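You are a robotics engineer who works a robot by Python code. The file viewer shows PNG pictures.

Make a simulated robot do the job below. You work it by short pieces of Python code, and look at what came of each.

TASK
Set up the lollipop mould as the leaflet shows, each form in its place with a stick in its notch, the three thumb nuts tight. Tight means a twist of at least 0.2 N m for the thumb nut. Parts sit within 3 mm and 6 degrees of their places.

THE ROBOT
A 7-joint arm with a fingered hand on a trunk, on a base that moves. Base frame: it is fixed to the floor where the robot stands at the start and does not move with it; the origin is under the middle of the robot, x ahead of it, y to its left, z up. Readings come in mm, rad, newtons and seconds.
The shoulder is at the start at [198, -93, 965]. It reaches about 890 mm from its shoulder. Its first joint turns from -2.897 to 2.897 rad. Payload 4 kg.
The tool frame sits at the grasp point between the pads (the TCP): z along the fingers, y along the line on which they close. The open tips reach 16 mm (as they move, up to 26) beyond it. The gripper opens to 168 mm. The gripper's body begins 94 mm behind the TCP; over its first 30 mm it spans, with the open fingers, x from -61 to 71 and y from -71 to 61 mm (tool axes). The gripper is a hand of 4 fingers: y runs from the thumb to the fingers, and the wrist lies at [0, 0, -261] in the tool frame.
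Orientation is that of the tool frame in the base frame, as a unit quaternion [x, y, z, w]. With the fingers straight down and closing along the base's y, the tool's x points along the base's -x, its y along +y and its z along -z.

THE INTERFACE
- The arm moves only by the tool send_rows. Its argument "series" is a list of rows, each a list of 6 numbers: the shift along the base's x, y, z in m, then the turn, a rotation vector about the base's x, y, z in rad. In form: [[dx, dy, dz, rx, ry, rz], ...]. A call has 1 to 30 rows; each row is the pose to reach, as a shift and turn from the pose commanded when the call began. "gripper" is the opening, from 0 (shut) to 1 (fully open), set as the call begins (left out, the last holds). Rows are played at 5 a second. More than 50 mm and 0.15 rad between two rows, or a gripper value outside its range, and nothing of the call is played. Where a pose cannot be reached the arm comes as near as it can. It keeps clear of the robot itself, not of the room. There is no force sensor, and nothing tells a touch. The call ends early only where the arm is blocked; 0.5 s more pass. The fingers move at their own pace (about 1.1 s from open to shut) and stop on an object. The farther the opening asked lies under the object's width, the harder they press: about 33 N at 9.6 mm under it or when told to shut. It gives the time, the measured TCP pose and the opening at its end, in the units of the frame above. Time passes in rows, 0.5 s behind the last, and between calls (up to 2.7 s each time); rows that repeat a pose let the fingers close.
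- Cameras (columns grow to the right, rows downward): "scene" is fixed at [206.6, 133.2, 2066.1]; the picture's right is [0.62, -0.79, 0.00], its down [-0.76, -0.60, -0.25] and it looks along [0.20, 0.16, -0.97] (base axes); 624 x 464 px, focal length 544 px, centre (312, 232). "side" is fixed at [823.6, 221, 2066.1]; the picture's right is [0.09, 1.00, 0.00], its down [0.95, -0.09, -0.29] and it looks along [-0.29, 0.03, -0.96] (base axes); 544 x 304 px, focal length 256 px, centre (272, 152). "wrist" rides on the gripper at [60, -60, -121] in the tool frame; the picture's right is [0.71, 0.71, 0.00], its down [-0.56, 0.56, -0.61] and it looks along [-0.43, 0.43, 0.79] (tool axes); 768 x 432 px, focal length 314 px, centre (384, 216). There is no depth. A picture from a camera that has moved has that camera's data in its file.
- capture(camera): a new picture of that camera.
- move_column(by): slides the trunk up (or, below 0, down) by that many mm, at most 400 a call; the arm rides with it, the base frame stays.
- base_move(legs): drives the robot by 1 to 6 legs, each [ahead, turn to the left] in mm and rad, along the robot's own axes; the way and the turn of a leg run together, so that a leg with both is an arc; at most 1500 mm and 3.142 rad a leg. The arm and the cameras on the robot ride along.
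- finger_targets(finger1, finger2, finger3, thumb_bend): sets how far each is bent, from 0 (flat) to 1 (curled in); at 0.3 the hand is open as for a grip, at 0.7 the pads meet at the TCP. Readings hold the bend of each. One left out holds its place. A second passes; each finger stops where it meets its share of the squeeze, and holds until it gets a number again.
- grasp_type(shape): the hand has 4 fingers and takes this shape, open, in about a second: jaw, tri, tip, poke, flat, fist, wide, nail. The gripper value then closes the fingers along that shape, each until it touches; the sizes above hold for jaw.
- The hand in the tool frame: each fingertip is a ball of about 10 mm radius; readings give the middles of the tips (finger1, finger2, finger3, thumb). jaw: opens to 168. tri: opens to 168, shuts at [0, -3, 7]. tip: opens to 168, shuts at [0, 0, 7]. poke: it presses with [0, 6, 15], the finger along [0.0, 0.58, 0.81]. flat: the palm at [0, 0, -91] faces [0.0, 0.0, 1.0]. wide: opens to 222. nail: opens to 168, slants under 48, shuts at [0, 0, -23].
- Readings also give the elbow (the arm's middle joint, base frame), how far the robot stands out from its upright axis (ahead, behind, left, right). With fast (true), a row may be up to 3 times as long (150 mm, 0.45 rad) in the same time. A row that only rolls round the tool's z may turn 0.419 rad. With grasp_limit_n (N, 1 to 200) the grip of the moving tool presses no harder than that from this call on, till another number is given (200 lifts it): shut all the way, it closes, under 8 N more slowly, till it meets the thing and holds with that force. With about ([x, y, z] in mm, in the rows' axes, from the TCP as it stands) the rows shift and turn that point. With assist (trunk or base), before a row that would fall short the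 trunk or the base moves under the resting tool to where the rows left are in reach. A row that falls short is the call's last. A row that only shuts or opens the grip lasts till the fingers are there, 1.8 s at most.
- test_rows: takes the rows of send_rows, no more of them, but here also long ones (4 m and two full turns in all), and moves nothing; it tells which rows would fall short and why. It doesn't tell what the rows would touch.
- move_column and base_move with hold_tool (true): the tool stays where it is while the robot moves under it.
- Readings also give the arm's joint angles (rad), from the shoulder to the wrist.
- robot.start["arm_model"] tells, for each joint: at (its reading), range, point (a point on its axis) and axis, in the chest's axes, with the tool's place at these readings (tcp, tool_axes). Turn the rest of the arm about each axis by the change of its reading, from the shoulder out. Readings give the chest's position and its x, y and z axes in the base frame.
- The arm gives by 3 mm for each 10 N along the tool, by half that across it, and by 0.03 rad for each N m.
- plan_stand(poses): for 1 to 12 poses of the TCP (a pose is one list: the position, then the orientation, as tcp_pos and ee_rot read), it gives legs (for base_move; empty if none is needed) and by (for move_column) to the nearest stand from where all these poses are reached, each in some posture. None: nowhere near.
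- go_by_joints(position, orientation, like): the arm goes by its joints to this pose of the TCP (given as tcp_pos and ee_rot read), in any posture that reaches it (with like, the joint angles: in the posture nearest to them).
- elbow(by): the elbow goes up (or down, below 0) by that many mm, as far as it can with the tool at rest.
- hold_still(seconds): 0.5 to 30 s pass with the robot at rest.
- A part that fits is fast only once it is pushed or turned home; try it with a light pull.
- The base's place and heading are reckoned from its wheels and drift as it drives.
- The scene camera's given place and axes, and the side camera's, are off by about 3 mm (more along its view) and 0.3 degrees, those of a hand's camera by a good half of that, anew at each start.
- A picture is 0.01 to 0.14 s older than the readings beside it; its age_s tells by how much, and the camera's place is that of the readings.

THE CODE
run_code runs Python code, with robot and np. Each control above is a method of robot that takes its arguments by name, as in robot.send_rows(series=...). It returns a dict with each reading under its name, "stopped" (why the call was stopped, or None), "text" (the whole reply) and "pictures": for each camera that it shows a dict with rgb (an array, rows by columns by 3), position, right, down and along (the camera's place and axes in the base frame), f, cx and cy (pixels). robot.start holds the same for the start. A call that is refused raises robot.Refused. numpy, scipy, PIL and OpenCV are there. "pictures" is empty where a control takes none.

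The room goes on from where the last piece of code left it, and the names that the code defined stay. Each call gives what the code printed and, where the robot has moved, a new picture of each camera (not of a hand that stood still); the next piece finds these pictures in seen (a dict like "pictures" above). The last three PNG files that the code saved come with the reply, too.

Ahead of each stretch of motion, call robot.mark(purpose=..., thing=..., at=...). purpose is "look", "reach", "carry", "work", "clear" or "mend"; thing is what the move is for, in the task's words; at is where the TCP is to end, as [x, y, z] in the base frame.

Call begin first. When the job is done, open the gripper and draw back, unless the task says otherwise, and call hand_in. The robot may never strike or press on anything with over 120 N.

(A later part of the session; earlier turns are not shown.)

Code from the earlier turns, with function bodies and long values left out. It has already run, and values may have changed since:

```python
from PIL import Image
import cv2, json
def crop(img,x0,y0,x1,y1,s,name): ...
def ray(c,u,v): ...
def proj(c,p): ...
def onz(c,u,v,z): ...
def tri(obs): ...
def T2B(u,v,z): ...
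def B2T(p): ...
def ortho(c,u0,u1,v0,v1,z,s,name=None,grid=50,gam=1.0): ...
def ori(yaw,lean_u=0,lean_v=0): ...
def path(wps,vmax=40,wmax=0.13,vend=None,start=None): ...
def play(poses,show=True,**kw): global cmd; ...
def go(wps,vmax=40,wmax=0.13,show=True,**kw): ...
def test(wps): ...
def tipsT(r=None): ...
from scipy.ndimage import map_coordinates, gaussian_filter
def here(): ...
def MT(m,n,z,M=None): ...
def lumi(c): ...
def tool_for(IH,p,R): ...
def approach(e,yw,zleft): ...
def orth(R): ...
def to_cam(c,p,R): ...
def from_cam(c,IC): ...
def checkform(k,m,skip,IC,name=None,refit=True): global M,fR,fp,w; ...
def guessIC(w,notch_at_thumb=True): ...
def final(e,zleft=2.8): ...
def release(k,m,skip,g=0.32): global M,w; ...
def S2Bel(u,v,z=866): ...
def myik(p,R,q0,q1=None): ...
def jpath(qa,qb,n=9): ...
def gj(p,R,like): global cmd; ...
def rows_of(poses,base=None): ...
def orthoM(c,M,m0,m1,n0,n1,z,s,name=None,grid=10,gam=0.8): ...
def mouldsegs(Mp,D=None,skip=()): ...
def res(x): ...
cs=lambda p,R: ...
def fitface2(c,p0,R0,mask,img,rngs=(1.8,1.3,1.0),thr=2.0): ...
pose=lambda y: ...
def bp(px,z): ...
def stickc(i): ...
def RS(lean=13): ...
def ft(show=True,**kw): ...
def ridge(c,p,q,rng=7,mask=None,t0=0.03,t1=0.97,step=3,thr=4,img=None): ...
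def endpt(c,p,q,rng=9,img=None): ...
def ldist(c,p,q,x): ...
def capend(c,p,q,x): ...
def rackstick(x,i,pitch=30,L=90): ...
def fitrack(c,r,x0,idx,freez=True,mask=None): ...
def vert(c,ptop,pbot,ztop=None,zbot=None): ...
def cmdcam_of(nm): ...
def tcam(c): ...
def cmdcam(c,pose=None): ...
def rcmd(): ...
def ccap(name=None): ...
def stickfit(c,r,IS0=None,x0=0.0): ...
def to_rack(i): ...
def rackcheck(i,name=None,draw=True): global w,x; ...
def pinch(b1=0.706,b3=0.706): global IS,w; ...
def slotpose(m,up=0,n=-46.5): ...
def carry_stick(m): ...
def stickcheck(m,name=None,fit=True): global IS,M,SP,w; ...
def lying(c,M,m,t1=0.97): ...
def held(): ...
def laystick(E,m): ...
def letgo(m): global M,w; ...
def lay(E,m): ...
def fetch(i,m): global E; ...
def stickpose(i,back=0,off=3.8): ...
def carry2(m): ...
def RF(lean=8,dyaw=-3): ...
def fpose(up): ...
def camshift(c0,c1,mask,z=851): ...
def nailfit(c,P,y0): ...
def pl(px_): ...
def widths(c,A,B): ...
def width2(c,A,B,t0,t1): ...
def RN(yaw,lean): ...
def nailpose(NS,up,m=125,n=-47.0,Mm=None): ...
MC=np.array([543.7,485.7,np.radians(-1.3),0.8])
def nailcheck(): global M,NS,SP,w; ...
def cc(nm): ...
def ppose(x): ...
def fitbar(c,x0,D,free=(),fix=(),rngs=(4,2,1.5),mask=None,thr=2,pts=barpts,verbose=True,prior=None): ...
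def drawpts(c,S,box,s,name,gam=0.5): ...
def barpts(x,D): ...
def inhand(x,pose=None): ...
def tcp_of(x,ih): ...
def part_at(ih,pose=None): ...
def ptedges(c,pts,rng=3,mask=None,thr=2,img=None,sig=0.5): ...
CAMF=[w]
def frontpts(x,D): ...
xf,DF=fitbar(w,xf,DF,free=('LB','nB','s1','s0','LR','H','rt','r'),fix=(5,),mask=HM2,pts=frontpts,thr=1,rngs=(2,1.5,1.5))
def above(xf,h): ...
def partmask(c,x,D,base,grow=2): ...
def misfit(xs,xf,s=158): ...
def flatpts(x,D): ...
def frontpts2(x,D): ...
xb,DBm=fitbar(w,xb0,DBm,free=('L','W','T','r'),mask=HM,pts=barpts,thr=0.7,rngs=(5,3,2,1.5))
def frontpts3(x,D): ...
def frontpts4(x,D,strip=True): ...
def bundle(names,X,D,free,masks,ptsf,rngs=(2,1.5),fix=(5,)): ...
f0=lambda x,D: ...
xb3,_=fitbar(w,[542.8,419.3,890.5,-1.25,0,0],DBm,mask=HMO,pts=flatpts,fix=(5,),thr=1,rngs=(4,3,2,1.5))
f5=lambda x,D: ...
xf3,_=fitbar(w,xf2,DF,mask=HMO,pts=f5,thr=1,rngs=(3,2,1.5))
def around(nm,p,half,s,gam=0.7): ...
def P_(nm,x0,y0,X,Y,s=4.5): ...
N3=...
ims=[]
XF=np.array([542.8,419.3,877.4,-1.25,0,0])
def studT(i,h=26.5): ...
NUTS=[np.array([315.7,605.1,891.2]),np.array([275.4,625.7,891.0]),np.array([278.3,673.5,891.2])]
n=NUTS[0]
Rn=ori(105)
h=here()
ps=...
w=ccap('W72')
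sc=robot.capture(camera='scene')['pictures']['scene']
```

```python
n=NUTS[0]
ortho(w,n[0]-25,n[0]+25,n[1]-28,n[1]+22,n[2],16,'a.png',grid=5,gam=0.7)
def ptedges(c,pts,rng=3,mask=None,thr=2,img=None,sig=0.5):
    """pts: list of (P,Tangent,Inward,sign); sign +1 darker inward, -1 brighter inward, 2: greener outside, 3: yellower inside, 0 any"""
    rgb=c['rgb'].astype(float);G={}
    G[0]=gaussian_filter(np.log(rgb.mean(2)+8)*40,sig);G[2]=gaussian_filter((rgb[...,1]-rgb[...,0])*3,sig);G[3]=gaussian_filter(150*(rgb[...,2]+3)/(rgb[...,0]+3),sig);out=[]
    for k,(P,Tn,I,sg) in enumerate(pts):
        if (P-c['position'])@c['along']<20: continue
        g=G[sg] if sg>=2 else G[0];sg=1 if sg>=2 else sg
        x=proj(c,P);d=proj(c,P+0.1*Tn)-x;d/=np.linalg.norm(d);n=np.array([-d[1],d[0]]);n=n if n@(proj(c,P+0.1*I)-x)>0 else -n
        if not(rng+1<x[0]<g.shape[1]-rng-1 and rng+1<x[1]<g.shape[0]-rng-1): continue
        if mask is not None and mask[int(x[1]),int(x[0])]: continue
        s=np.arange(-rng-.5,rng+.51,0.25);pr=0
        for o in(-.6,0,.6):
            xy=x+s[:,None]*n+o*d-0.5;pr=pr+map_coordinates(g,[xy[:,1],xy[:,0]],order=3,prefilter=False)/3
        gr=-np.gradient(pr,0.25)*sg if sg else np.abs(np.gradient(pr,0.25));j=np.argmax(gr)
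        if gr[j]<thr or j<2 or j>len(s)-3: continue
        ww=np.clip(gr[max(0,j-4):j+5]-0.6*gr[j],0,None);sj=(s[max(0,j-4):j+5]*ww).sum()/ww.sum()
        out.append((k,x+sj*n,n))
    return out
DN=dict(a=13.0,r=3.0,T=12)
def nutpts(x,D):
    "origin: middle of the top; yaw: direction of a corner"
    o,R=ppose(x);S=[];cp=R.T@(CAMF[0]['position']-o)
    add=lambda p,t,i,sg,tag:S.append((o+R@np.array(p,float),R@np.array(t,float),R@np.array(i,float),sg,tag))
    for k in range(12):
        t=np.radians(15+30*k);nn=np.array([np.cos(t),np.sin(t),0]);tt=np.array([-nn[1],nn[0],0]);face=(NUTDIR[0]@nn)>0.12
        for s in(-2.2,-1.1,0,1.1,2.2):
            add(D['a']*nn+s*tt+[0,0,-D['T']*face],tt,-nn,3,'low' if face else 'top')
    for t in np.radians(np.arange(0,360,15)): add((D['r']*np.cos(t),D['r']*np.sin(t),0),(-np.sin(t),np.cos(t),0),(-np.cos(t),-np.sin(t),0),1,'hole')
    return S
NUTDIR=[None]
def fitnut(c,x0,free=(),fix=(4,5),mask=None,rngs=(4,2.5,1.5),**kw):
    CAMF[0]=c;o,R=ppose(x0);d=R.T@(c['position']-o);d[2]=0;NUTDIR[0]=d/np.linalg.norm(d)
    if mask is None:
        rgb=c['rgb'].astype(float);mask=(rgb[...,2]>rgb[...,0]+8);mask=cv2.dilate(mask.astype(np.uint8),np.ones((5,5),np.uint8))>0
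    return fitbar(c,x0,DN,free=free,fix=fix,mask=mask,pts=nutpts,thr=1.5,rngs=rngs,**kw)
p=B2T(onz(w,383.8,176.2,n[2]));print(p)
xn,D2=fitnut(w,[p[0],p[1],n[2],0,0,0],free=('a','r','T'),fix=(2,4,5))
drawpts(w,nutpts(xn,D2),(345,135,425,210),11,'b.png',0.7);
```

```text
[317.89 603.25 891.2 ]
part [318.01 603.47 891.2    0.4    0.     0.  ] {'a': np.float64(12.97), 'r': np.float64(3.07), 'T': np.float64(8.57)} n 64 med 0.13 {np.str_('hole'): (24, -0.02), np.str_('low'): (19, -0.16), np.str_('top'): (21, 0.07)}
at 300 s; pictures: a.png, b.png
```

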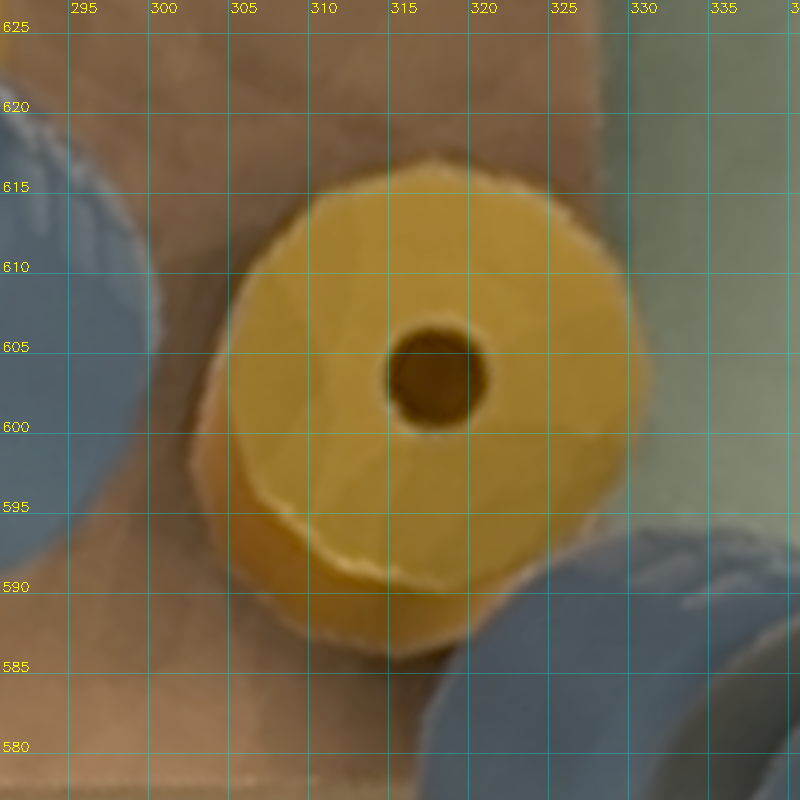

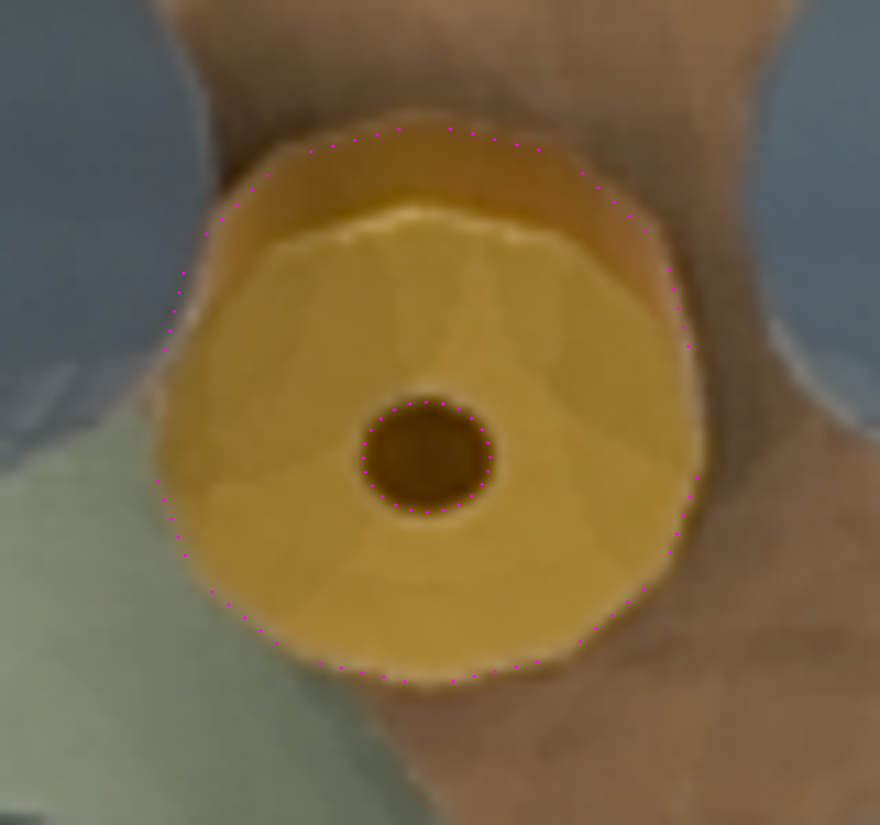

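```python
DN.update(a=13.0,r=3.07,T=9.6)
go([(np.array([317.3,604.1,904]),Rn),(np.array([317.3,604.1,891.6]),Rn)],vmax=9)
w=ccap('W73')
p,e=tri([(w,*proj(w,T2B(317.3,604.1,891))),(cc('W72'),383.8,176.2)])
xn,D2=fitnut(w,[317,604.1,890.8,0,0,0],free=('T',),fix=(4,5),rngs=(6,4,2.5,1.5))
drawpts(w,nutpts(xn,D2),(325,135,450,260),7,'b.png',0.7);print(here())
```

```text
t 301.7 stop None | tcpT [316.71 604.63 893.4 ] z [-0.  0. -1.] y [-0.26  0.96  0.  ] gap 40.9
  q [-0.57  0.73  0.25  2.19 -0.    0.7  -0.79] bend [0.61, 0.61, 0.61, 0.6] tips [[29.1, 0.5, 6.1], [-0.3, 28.8, 6.0], [-29.1, -0.2, 6.4], [0.8, -29.2, 5.8]] trunk [-588.0, 2.0] base [204.5, -23.0, 0.513]
part [313.86 599.03 898.43   1.71   0.     0.  ] {'T': np.float64(6.81)} n 69 med 0.27 {np.str_('hole'): (24, -0.4), np.str_('low'): (23, -0.01), np.str_('top'): (22, -0.0)}
[317.3 604.1 891.6]
at 302 s; pictures: scene, wrist, side, b.png
```

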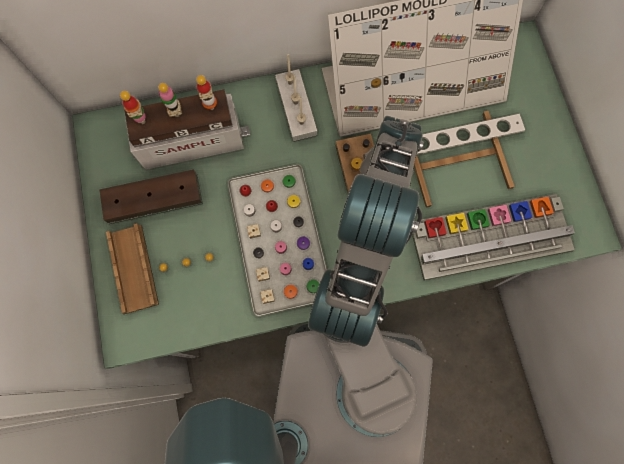

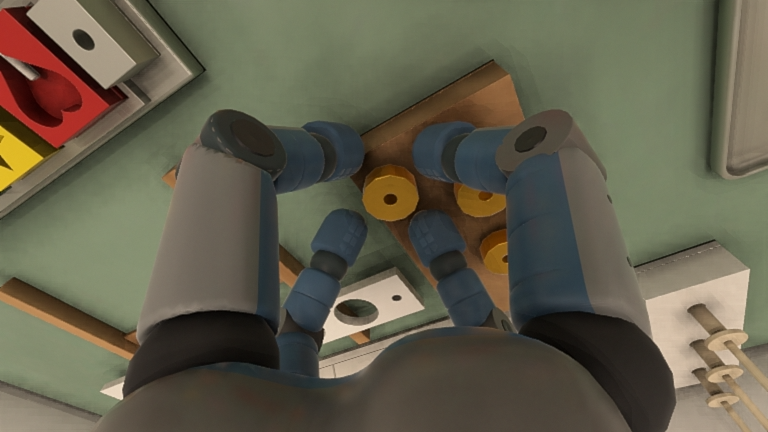

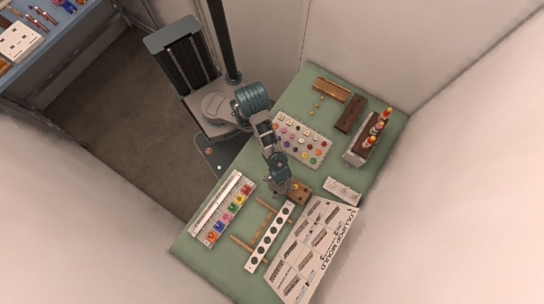

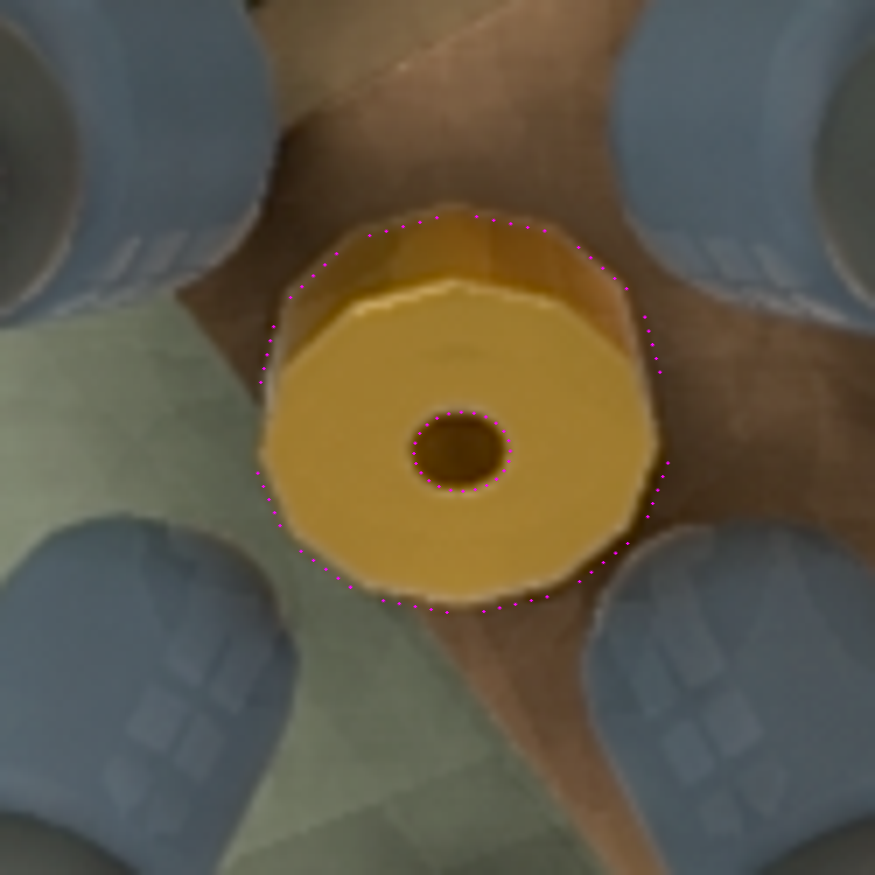

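```python
def holepx(c,q,r=9):
    g=gaussian_filter(c['rgb'][...,0].astype(float),0.5);x0,y0=int(q[0])-r,int(q[1])-r;sub=g[y0:y0+2*r+1,x0:x0+2*r+1]
    from scipy import ndimage as ni
    k=np.unravel_index(np.argmin(ni.uniform_filter(sub,3)[2:-2,2:-2]),(2*r-3,2*r-3));k=(k[0]+2,k[1]+2);lo=sub[k];hi=np.percentile(sub,70)
    lab,_=ni.label(sub<(lo+hi)/2);m=ni.binary_dilation(lab==lab[k],iterations=1);wt=np.clip((hi-sub)/(hi-lo)*1.4-0.2,0,1)*m
    yy,xx=np.indices(sub.shape);return np.array([x0+.5+(xx*wt).sum()/wt.sum(),y0+.5+(yy*wt).sum()/wt.sum()])
q=holepx(w,(390.7,199.4));print(q)
for z in(889,890,891,892): 
    P=onz(w,*q,z);print(z,B2T(P),'width px',26.9*314.1/((P-w['position'])@w['along']))
print(B2T(tri([(w,*q),(cc('W72'),*holepx(cc('W72'),(384,176)))])[0]))
c=cc('W72');q1=holepx(c,(491.7,233));print(B2T(onz(c,*q1,890)))
# block corner heights in this view
print(B2T(onz(w,*holepx(w,(397,297.5),6),872)),B2T(onz(w,*holepx(w,(83,39),14),880.2)),MT(-160,0,880.2,MC))
```

```text
[390.5  199.31]
889 [317.09 604.59 889.  ] width px 55.81684584126848
890 [316.76 603.98 890.  ] width px 56.26978033029894
891 [316.43 603.36 891.  ] width px 56.73012577156678
892 [316.1  602.74 892.  ] width px 57.19806555331551
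[318.45 605.61 887.14]
[281.14 672.1  890.  ]
[361.04 692.5  872.  ] [383.7  489.27 880.2 ] [383.74 489.33 880.2 ]
at 302 s; pictures: none, as the robot has not moved
```

```python
p=(T2B(316.9,604.0,890.4),Rn)
play([p,p],gripper=0.125)
w=ccap('W74');print(tipsT())
drawpts(w,[],(325,135,450,260),7,'b.png',0.7)
q=holepx(w,(388,200));print(q,[B2T(onz(w,*q,z)) for z in(890,891)])
```

```text
t 302.6 stop None | tcpT [314.93 605.37 892.3 ] z [ 0.    0.01 -1.  ] y [-0.26  0.96  0.01] gap 26.2
  q [-0.57  0.73  0.25  2.19 -0.01  0.7  -0.79] bend [0.64, 0.64, 0.64, 0.64] tips [[22.2, 0.4, 6.3], [-0.3, 21.6, 6.2], [-21.1, -0.4, 6.2], [0.2, -23.1, 7.2]] trunk [-588.0, 2.0] base [204.5, -23.0, 0.513]
[[293.4  600.02 885.94]
 [309.6  626.34 886.25]
 [335.41 610.52 886.15]
 [320.77 583.07 884.94]]
[388.18 198.77] [array([316.76, 602.32, 890.  ]), array([316.43, 601.71, 891.  ])]
at 303 s; pictures: scene, wrist, side, b.png
```

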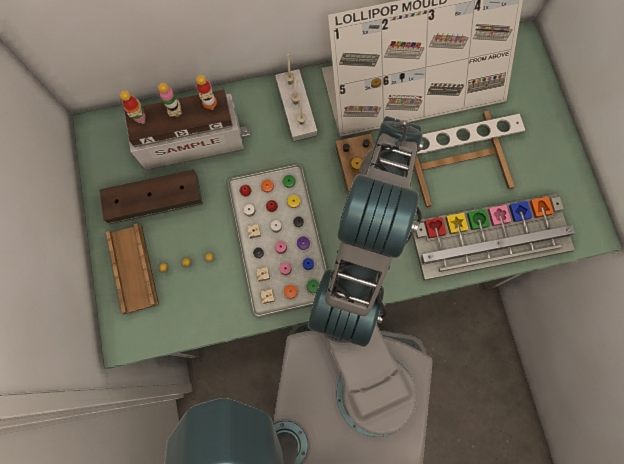

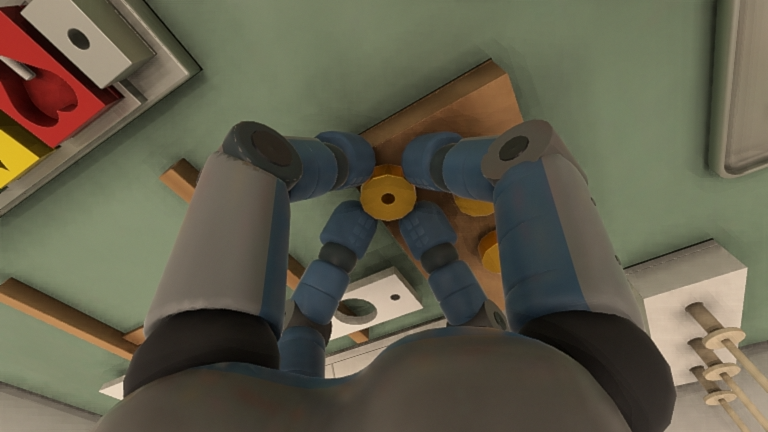

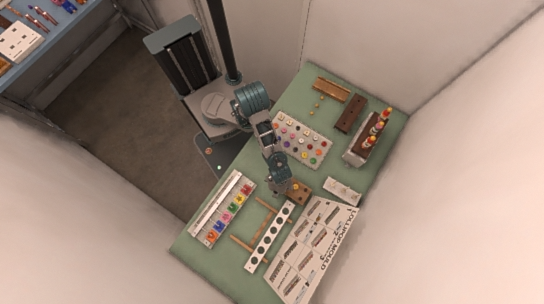

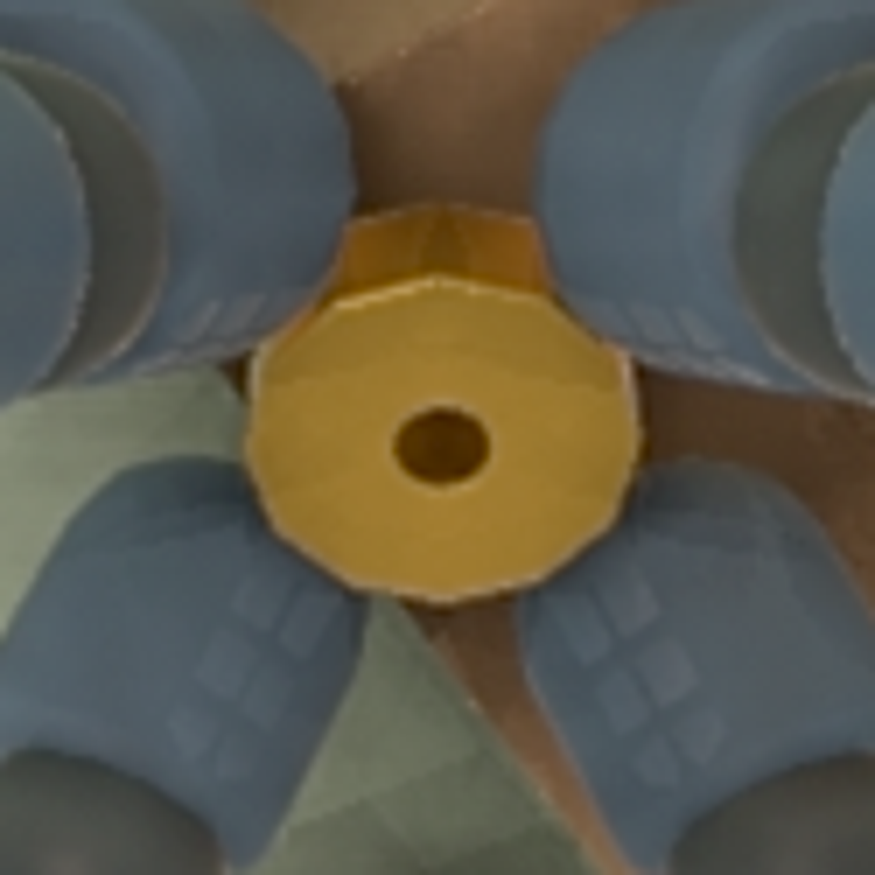

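```python
def onaxis(c,q):
    t=tcam(c);o,d=ray(t,*q);s=-(o[:2]@d[:2])/(d[:2]@d[:2]);return o+s*d
print(onaxis(w,q))
robot.mark(purpose='carry',thing='thumb nut',at=T2B(*(studT(0)+[0,0,14])).tolist())
go([(here()+[0,0,16],Rn)],vmax=10)
w=ccap('W75');q=holepx(w,(388,199));print(q,onaxis(w,q))
drawpts(w,[],(325,135,450,260),7,'b.png',0.7);
```

```text
[-0.5  -0.48  2.61]
t 303.8 stop None | tcpT [315.37 603.91 907.2 ] z [ 0.  0. -1.] y [-0.26  0.96  0.  ] gap 27.8
  q [-0.57  0.72  0.21  2.18 -0.    0.74 -0.79] bend [0.66, 0.67, 0.66, 0.63] tips [[19.2, 0.2, 5.5], [0.3, 17.5, 4.8], [-19.5, 0.2, 4.5], [0.0, -19.8, 4.6]] trunk [-588.0, 2.0] base [204.5, -23.0, 0.513]
[387.25 200.86] [-0.82 -0.8   0.88]
at 304 s; pictures: scene, wrist, side, b.png
```

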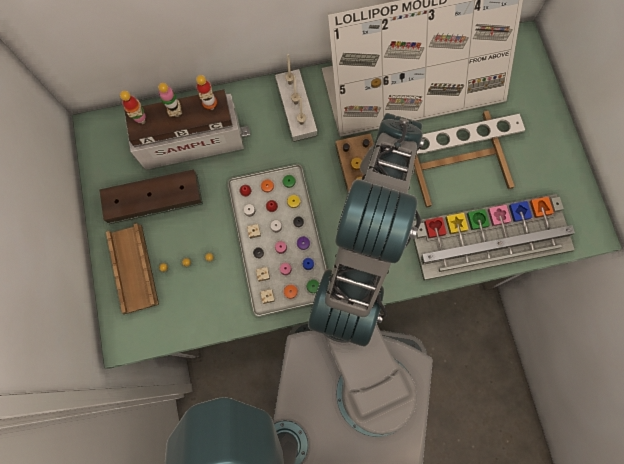

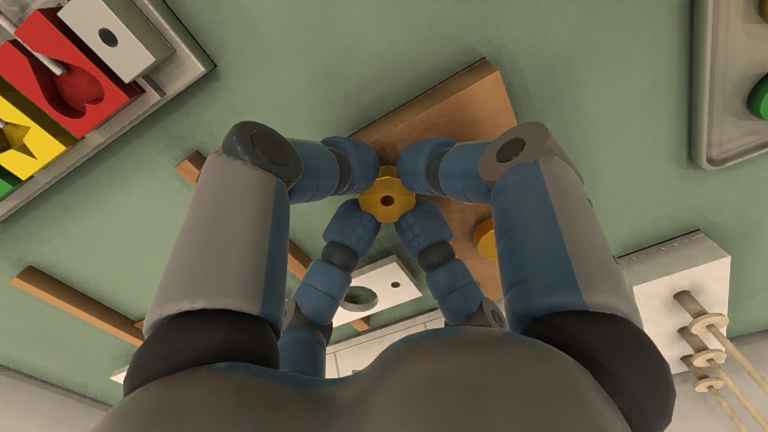

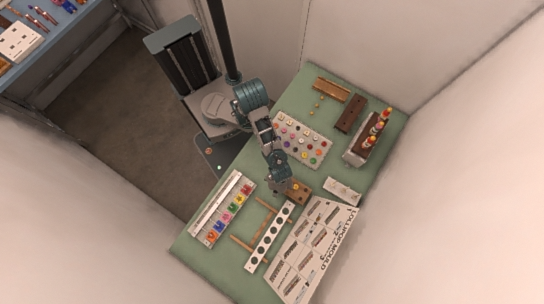

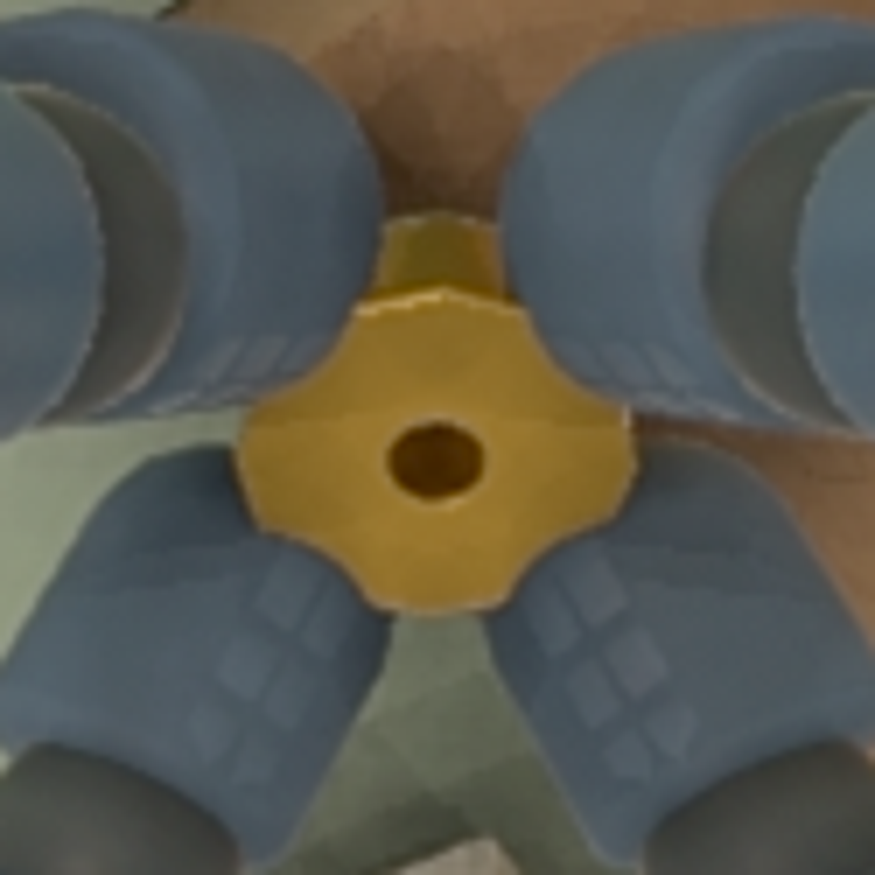

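```python
s=studT(0);Rm=ori(133.75)
h=here()
go([(np.array([h[0]+12,h[1]-10,930]),ori(107)),(np.array([s[0]-25,s[1]+22,938]),ori(132)),(np.array([s[0]-.6,s[1]+.3,926]),Rm)],vmax=34)
w=ccap('W76');CAMF[0]=w;q=holepx(w,(388,200));print(q,onaxis(w,q))
Image.fromarray(w['rgb']).resize((1536,864),Image.LANCZOS).save('a.png')
```

```text
t 306.5 stop None | tcpT [540.4  420.05 925.  ] z [-0.  0. -1.] y [-0.69  0.72  0.  ] gap 27.4
  q [ 0.04  0.84  0.13  2.21 -0.    0.8  -2.  ] bend [0.66, 0.67, 0.66, 0.64] tips [[19.2, 0.2, 5.5], [0.3, 17.5, 4.8], [-19.5, 0.2, 4.5], [0.0, -19.8, 4.6]] trunk [-588.0, 2.0] base [204.5, -23.0, 0.513]
[387.1  201.02] [-0.88 -0.85  0.74]
at 306 s; pictures: scene, wrist, side, a.png
```

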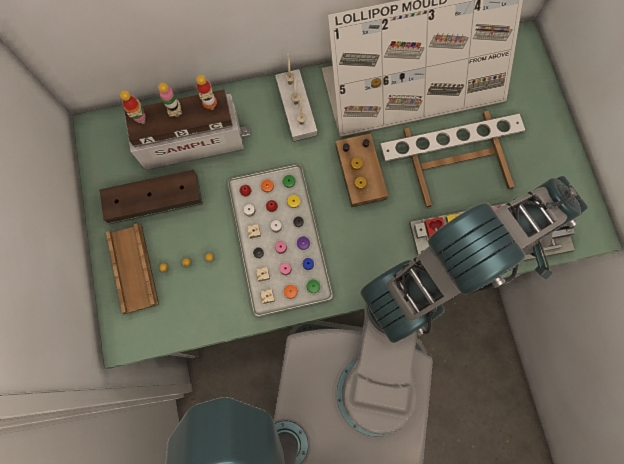

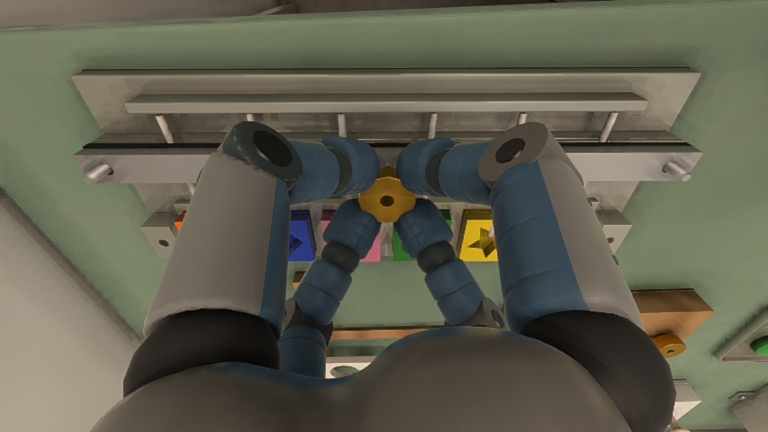

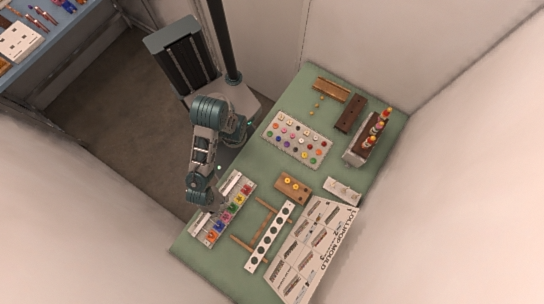

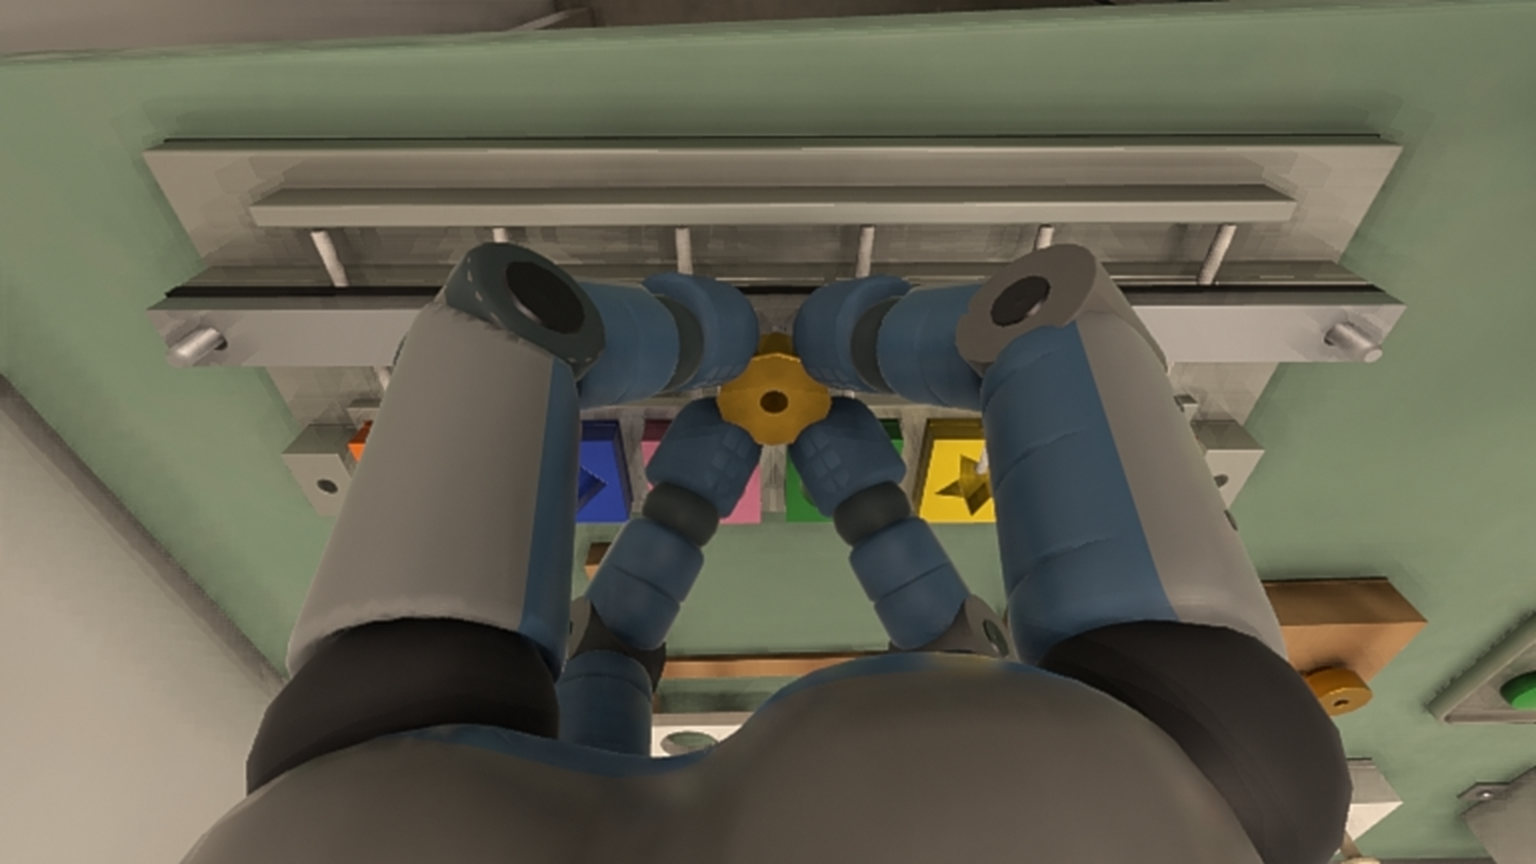

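```python
o3,R3=ppose(xf3);ob,Rb3=ppose(xb3);BREL=(R3.T@(ob-o3),R3.T@Rb3)
def f6(x,D):
    o,R=ppose(x)
    S=[s for s in frontpts4(x,D,False) if s[4] not in('railend','rail0','midtop','shank')]
    return S+[s for s in flatpts(part_at(BREL,(o,R)),DBm)[::2] if s[4] in('near','end')]
def bluemask(c,grow=3):
    rgb=c['rgb'].astype(float);m=(rgb[...,2]>rgb[...,0]+8)&(rgb[...,2]>rgb[...,1]);return cv2.dilate(m.astype(np.uint8),np.ones((2*grow+1,2*grow+1),np.uint8))>0
cv2.fillPoly(HMu:=np.zeros((432,768),np.uint8),[np.array([(120,432),(140,315),(190,185),(216,145),(230,117),(385,130),(550,117),(585,170),(645,320),(690,432)])],1);HMN=HMu>0;HMN[320:]=True
xf,_=fitbar(w,XF+[.5,0,1,0,0,0],DF,mask=HMN,pts=f6,thr=1,rngs=(4,3,2,1.5))
def nut_vs_stud(xf,i,nt):
    o,R=ppose(xf);p,Rt=cmd;nb=p+Rt@(nt+[0,0,15.8]);d=R.T@(nb-o)-[158*i,0,DF['H']];print('nut foot - stud top',d.round(2));return d
nt=onaxis(w,q);d=nut_vs_stud(xf,0,nt)
S=f6(xf,DF)
Image.fromarray(np.hstack([drawpts(w,S,(60,55,190,270),5,None,0.7),drawpts(w,S,(355,55,420,270),5,None,0.7),drawpts(w,S,(585,55,715,270),5,None,0.7)])).save('a.png')
```

```text
part [543.42 419.83 878.62  -1.1    0.22   0.09] {} n 325 med 0.09 {np.str_('baseend'): (28, 0.05), np.str_('basefront'): (60, -0.08), np.str_('end'): (9, -0.02), np.str_('near'): (33, 0.13), np.str_('postfront'): (16, 0.03), np.str_('posthole'): (12, -0.09), np.str_('postout'): (25, -0.0), np.str_('stop0'): (60, 0.01), np.str_('stop1'): (60, 0.01), np.str_('top'): (22, -0.0)}
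nut foot - stud top [ 0.12 -0.19  4.34]
at 306 s; pictures: a.png
```

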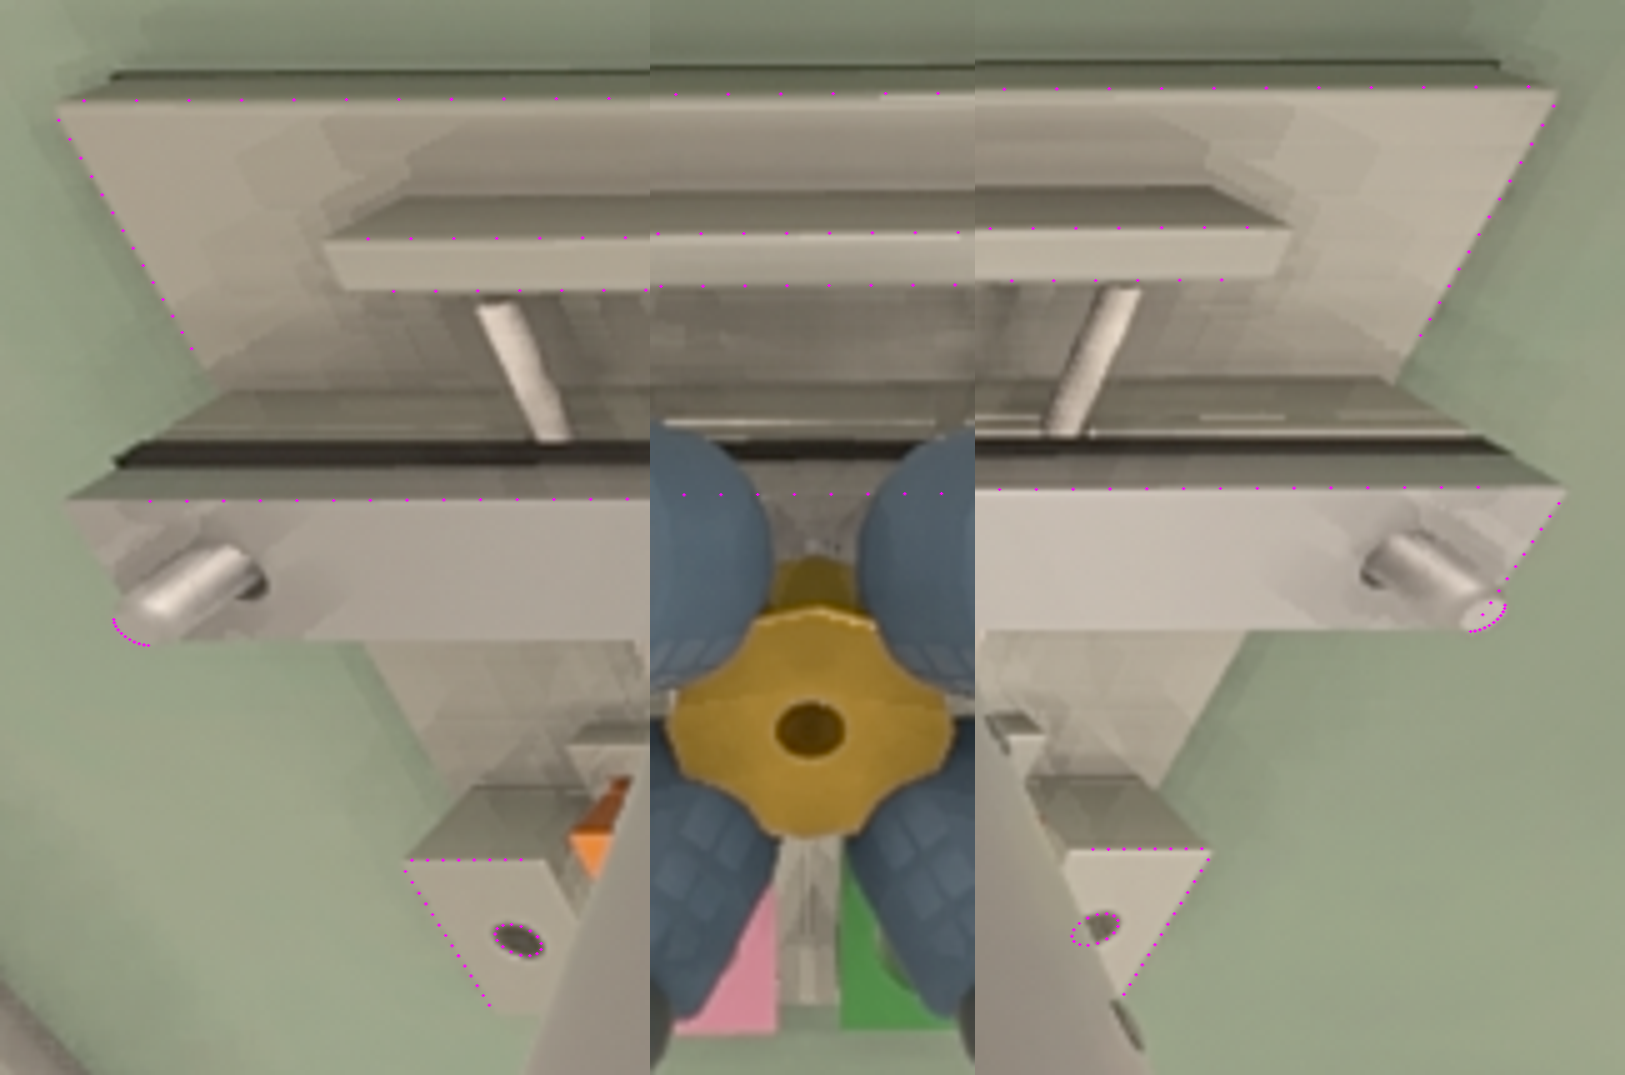

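```python
h=here()
go([(h+[-.15,.1,-3],Rm),(h+[-.15,.1,-7.3],Rm)],vmax=2.5)
def nutstate(name,xf0,i=0,q0=(387,201)):
    w=ccap(name);CAMF[0]=w;q=holepx(w,q0);nt=onaxis(w,q);print('hole',q.round(2),'in hand',nt.round(2))
    xf,_=fitbar(w,xf0,DF,mask=HMN,pts=f6,thr=1,rngs=(4,3,2,1.5),verbose=False);print('mould',xf.round(2));d=nut_vs_stud(xf,i,nt);return w,xf,d
w,xf1,d=nutstate('W77',xf)
drawpts(w,[],(325,135,450,260),7,'b.png',0.7);
```

```text
t 308.0 stop None | tcpT [542.28 419.67 919.4 ] z [-0.  0. -1.] y [-0.69  0.72  0.  ] gap 27.2
  q [ 0.04  0.84  0.14  2.22  0.    0.78 -2.  ] bend [0.66, 0.67, 0.66, 0.64] tips [[19.2, 0.2, 5.5], [0.3, 17.5, 4.8], [-19.5, 0.2, 4.5], [0.0, -19.8, 4.6]] trunk [-588.0, 2.0] base [204.5, -23.0, 0.513]
hole [387.22 200.9 ] in hand [-0.84 -0.81  0.85]
mould [543.11 419.37 878.44  -1.11   0.18   0.12]
nut foot - stud top [ 0.18  0.37 -2.89]
at 308 s; pictures: scene, wrist, side, b.png
```

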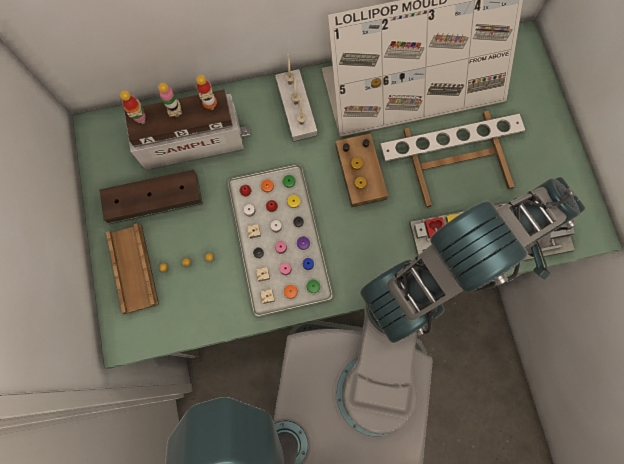

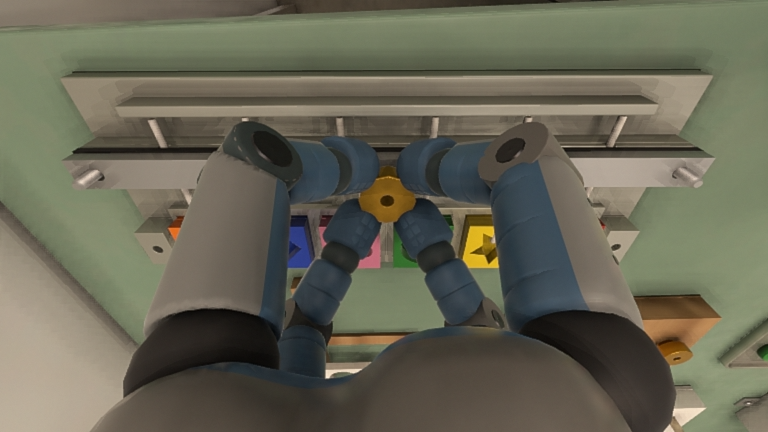

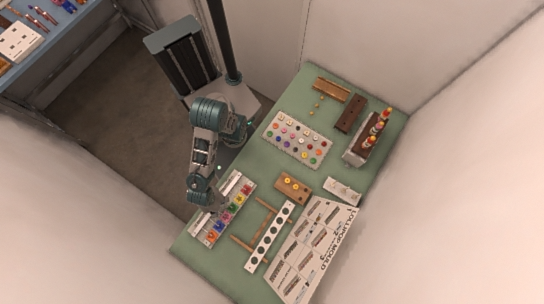

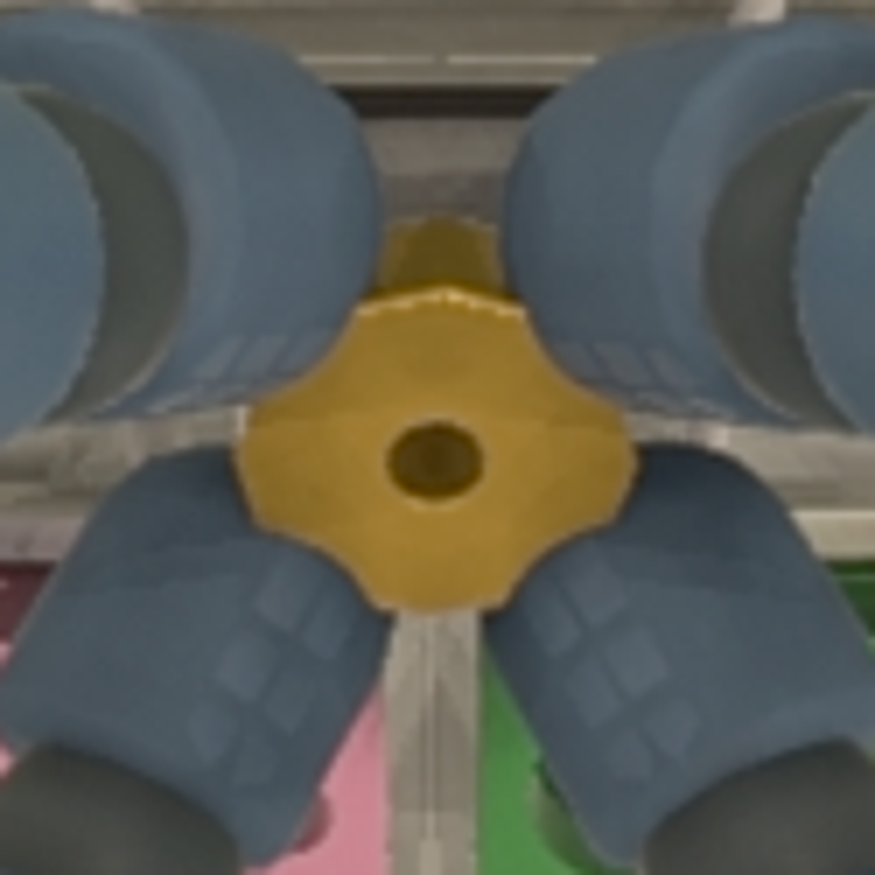

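```python
h=here()
go([(h+[-.1,-.2,-3.2],Rm)],vmax=2)
w,xf1,d=nutstate('W78',xf1)
drawpts(w,[],(325,135,450,260),7,'b.png',0.7);
```

```text
t 309.3 stop None | tcpT [541.04 420.07 915.5 ] z [-0.  0. -1.] y [-0.69  0.72  0.  ] gap 27.2
  q [ 0.04  0.84  0.15  2.23 -0.    0.76 -2.  ] bend [0.66, 0.67, 0.66, 0.64] tips [[19.2, 0.2, 5.5], [0.3, 17.5, 4.8], [-19.5, 0.2, 4.5], [0.0, -19.8, 4.6]] trunk [-588.0, 2.0] base [204.5, -23.0, 0.513]
hole [387.12 200.92] in hand [-0.87 -0.84  0.83]
mould [543.39 419.24 878.63  -1.15   0.12   0.09]
nut foot - stud top [-0.19  0.28 -6.25]
at 309 s; pictures: scene, wrist, side, b.png
```

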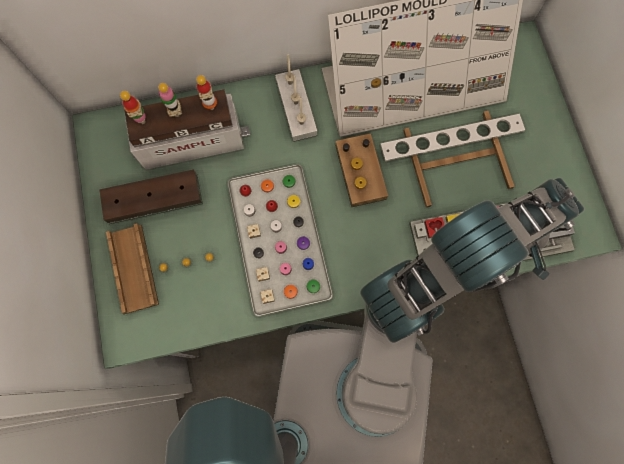

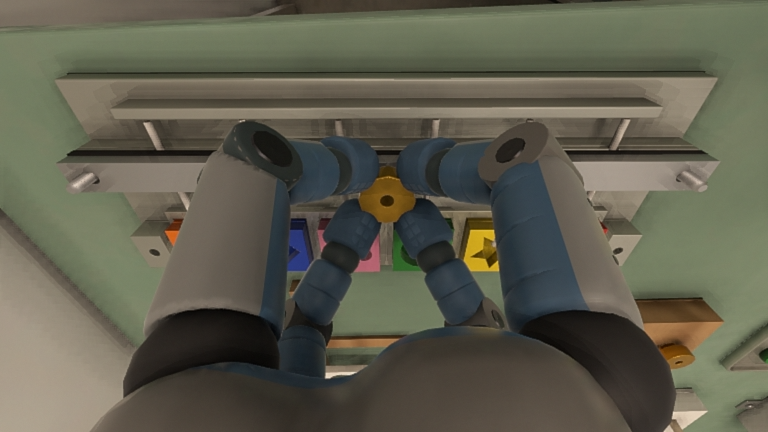

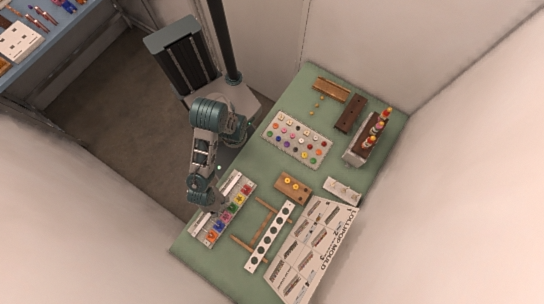

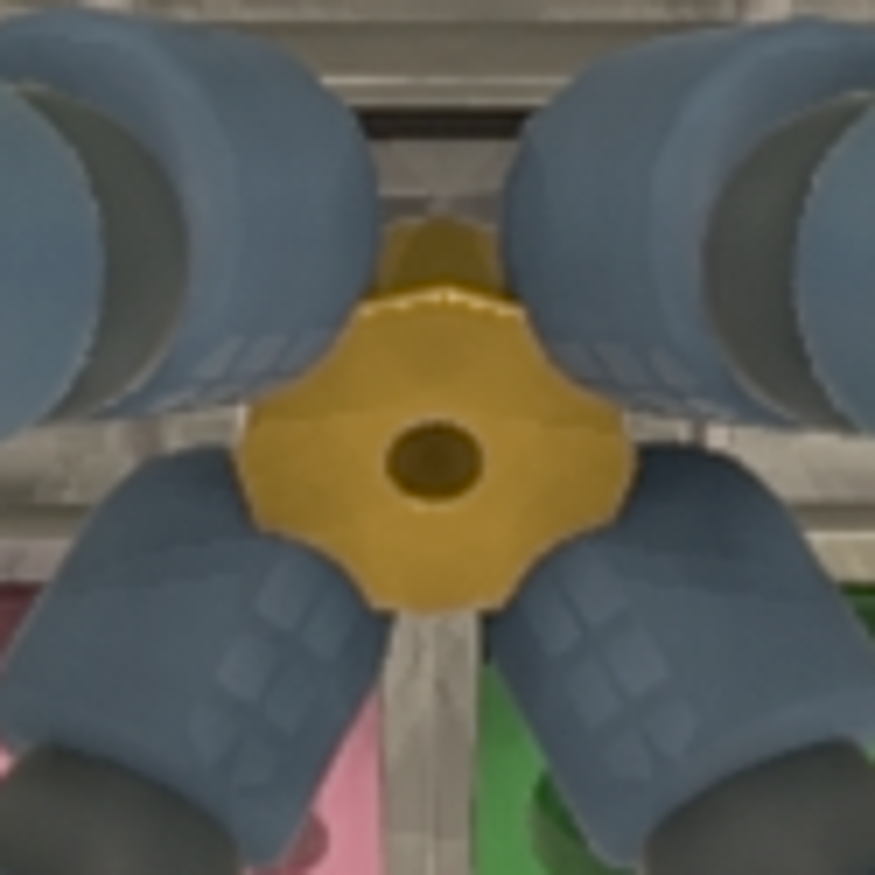

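```python
h=here()
go([(h+[0,-.1,-3.5],Rm)],vmax=2)
w,xf1,d=nutstate('W79',xf1)
drawpts(w,[],(325,135,450,260),7,'b.png',0.7);
```

```text
t 310.6 stop None | tcpT [540.36 420.41 913.  ] z [-0.  0. -1.] y [-0.69  0.72  0.  ] gap 27.8
  q [ 0.04  0.84  0.16  2.23 -0.    0.76 -2.  ] bend [0.66, 0.67, 0.66, 0.64] tips [[19.2, 0.2, 5.5], [0.3, 17.5, 4.8], [-19.5, 0.2, 4.5], [0.0, -19.8, 4.6]] trunk [-588.0, 2.0] base [204.5, -23.0, 0.513]
hole [387.1  200.89] in hand [-0.88 -0.85  0.85]
mould [543.14 419.05 877.82  -1.09   0.16   0.08]
nut foot - stud top [ 0.07  0.36 -8.97]
at 311 s; pictures: scene, wrist, side, b.png
```

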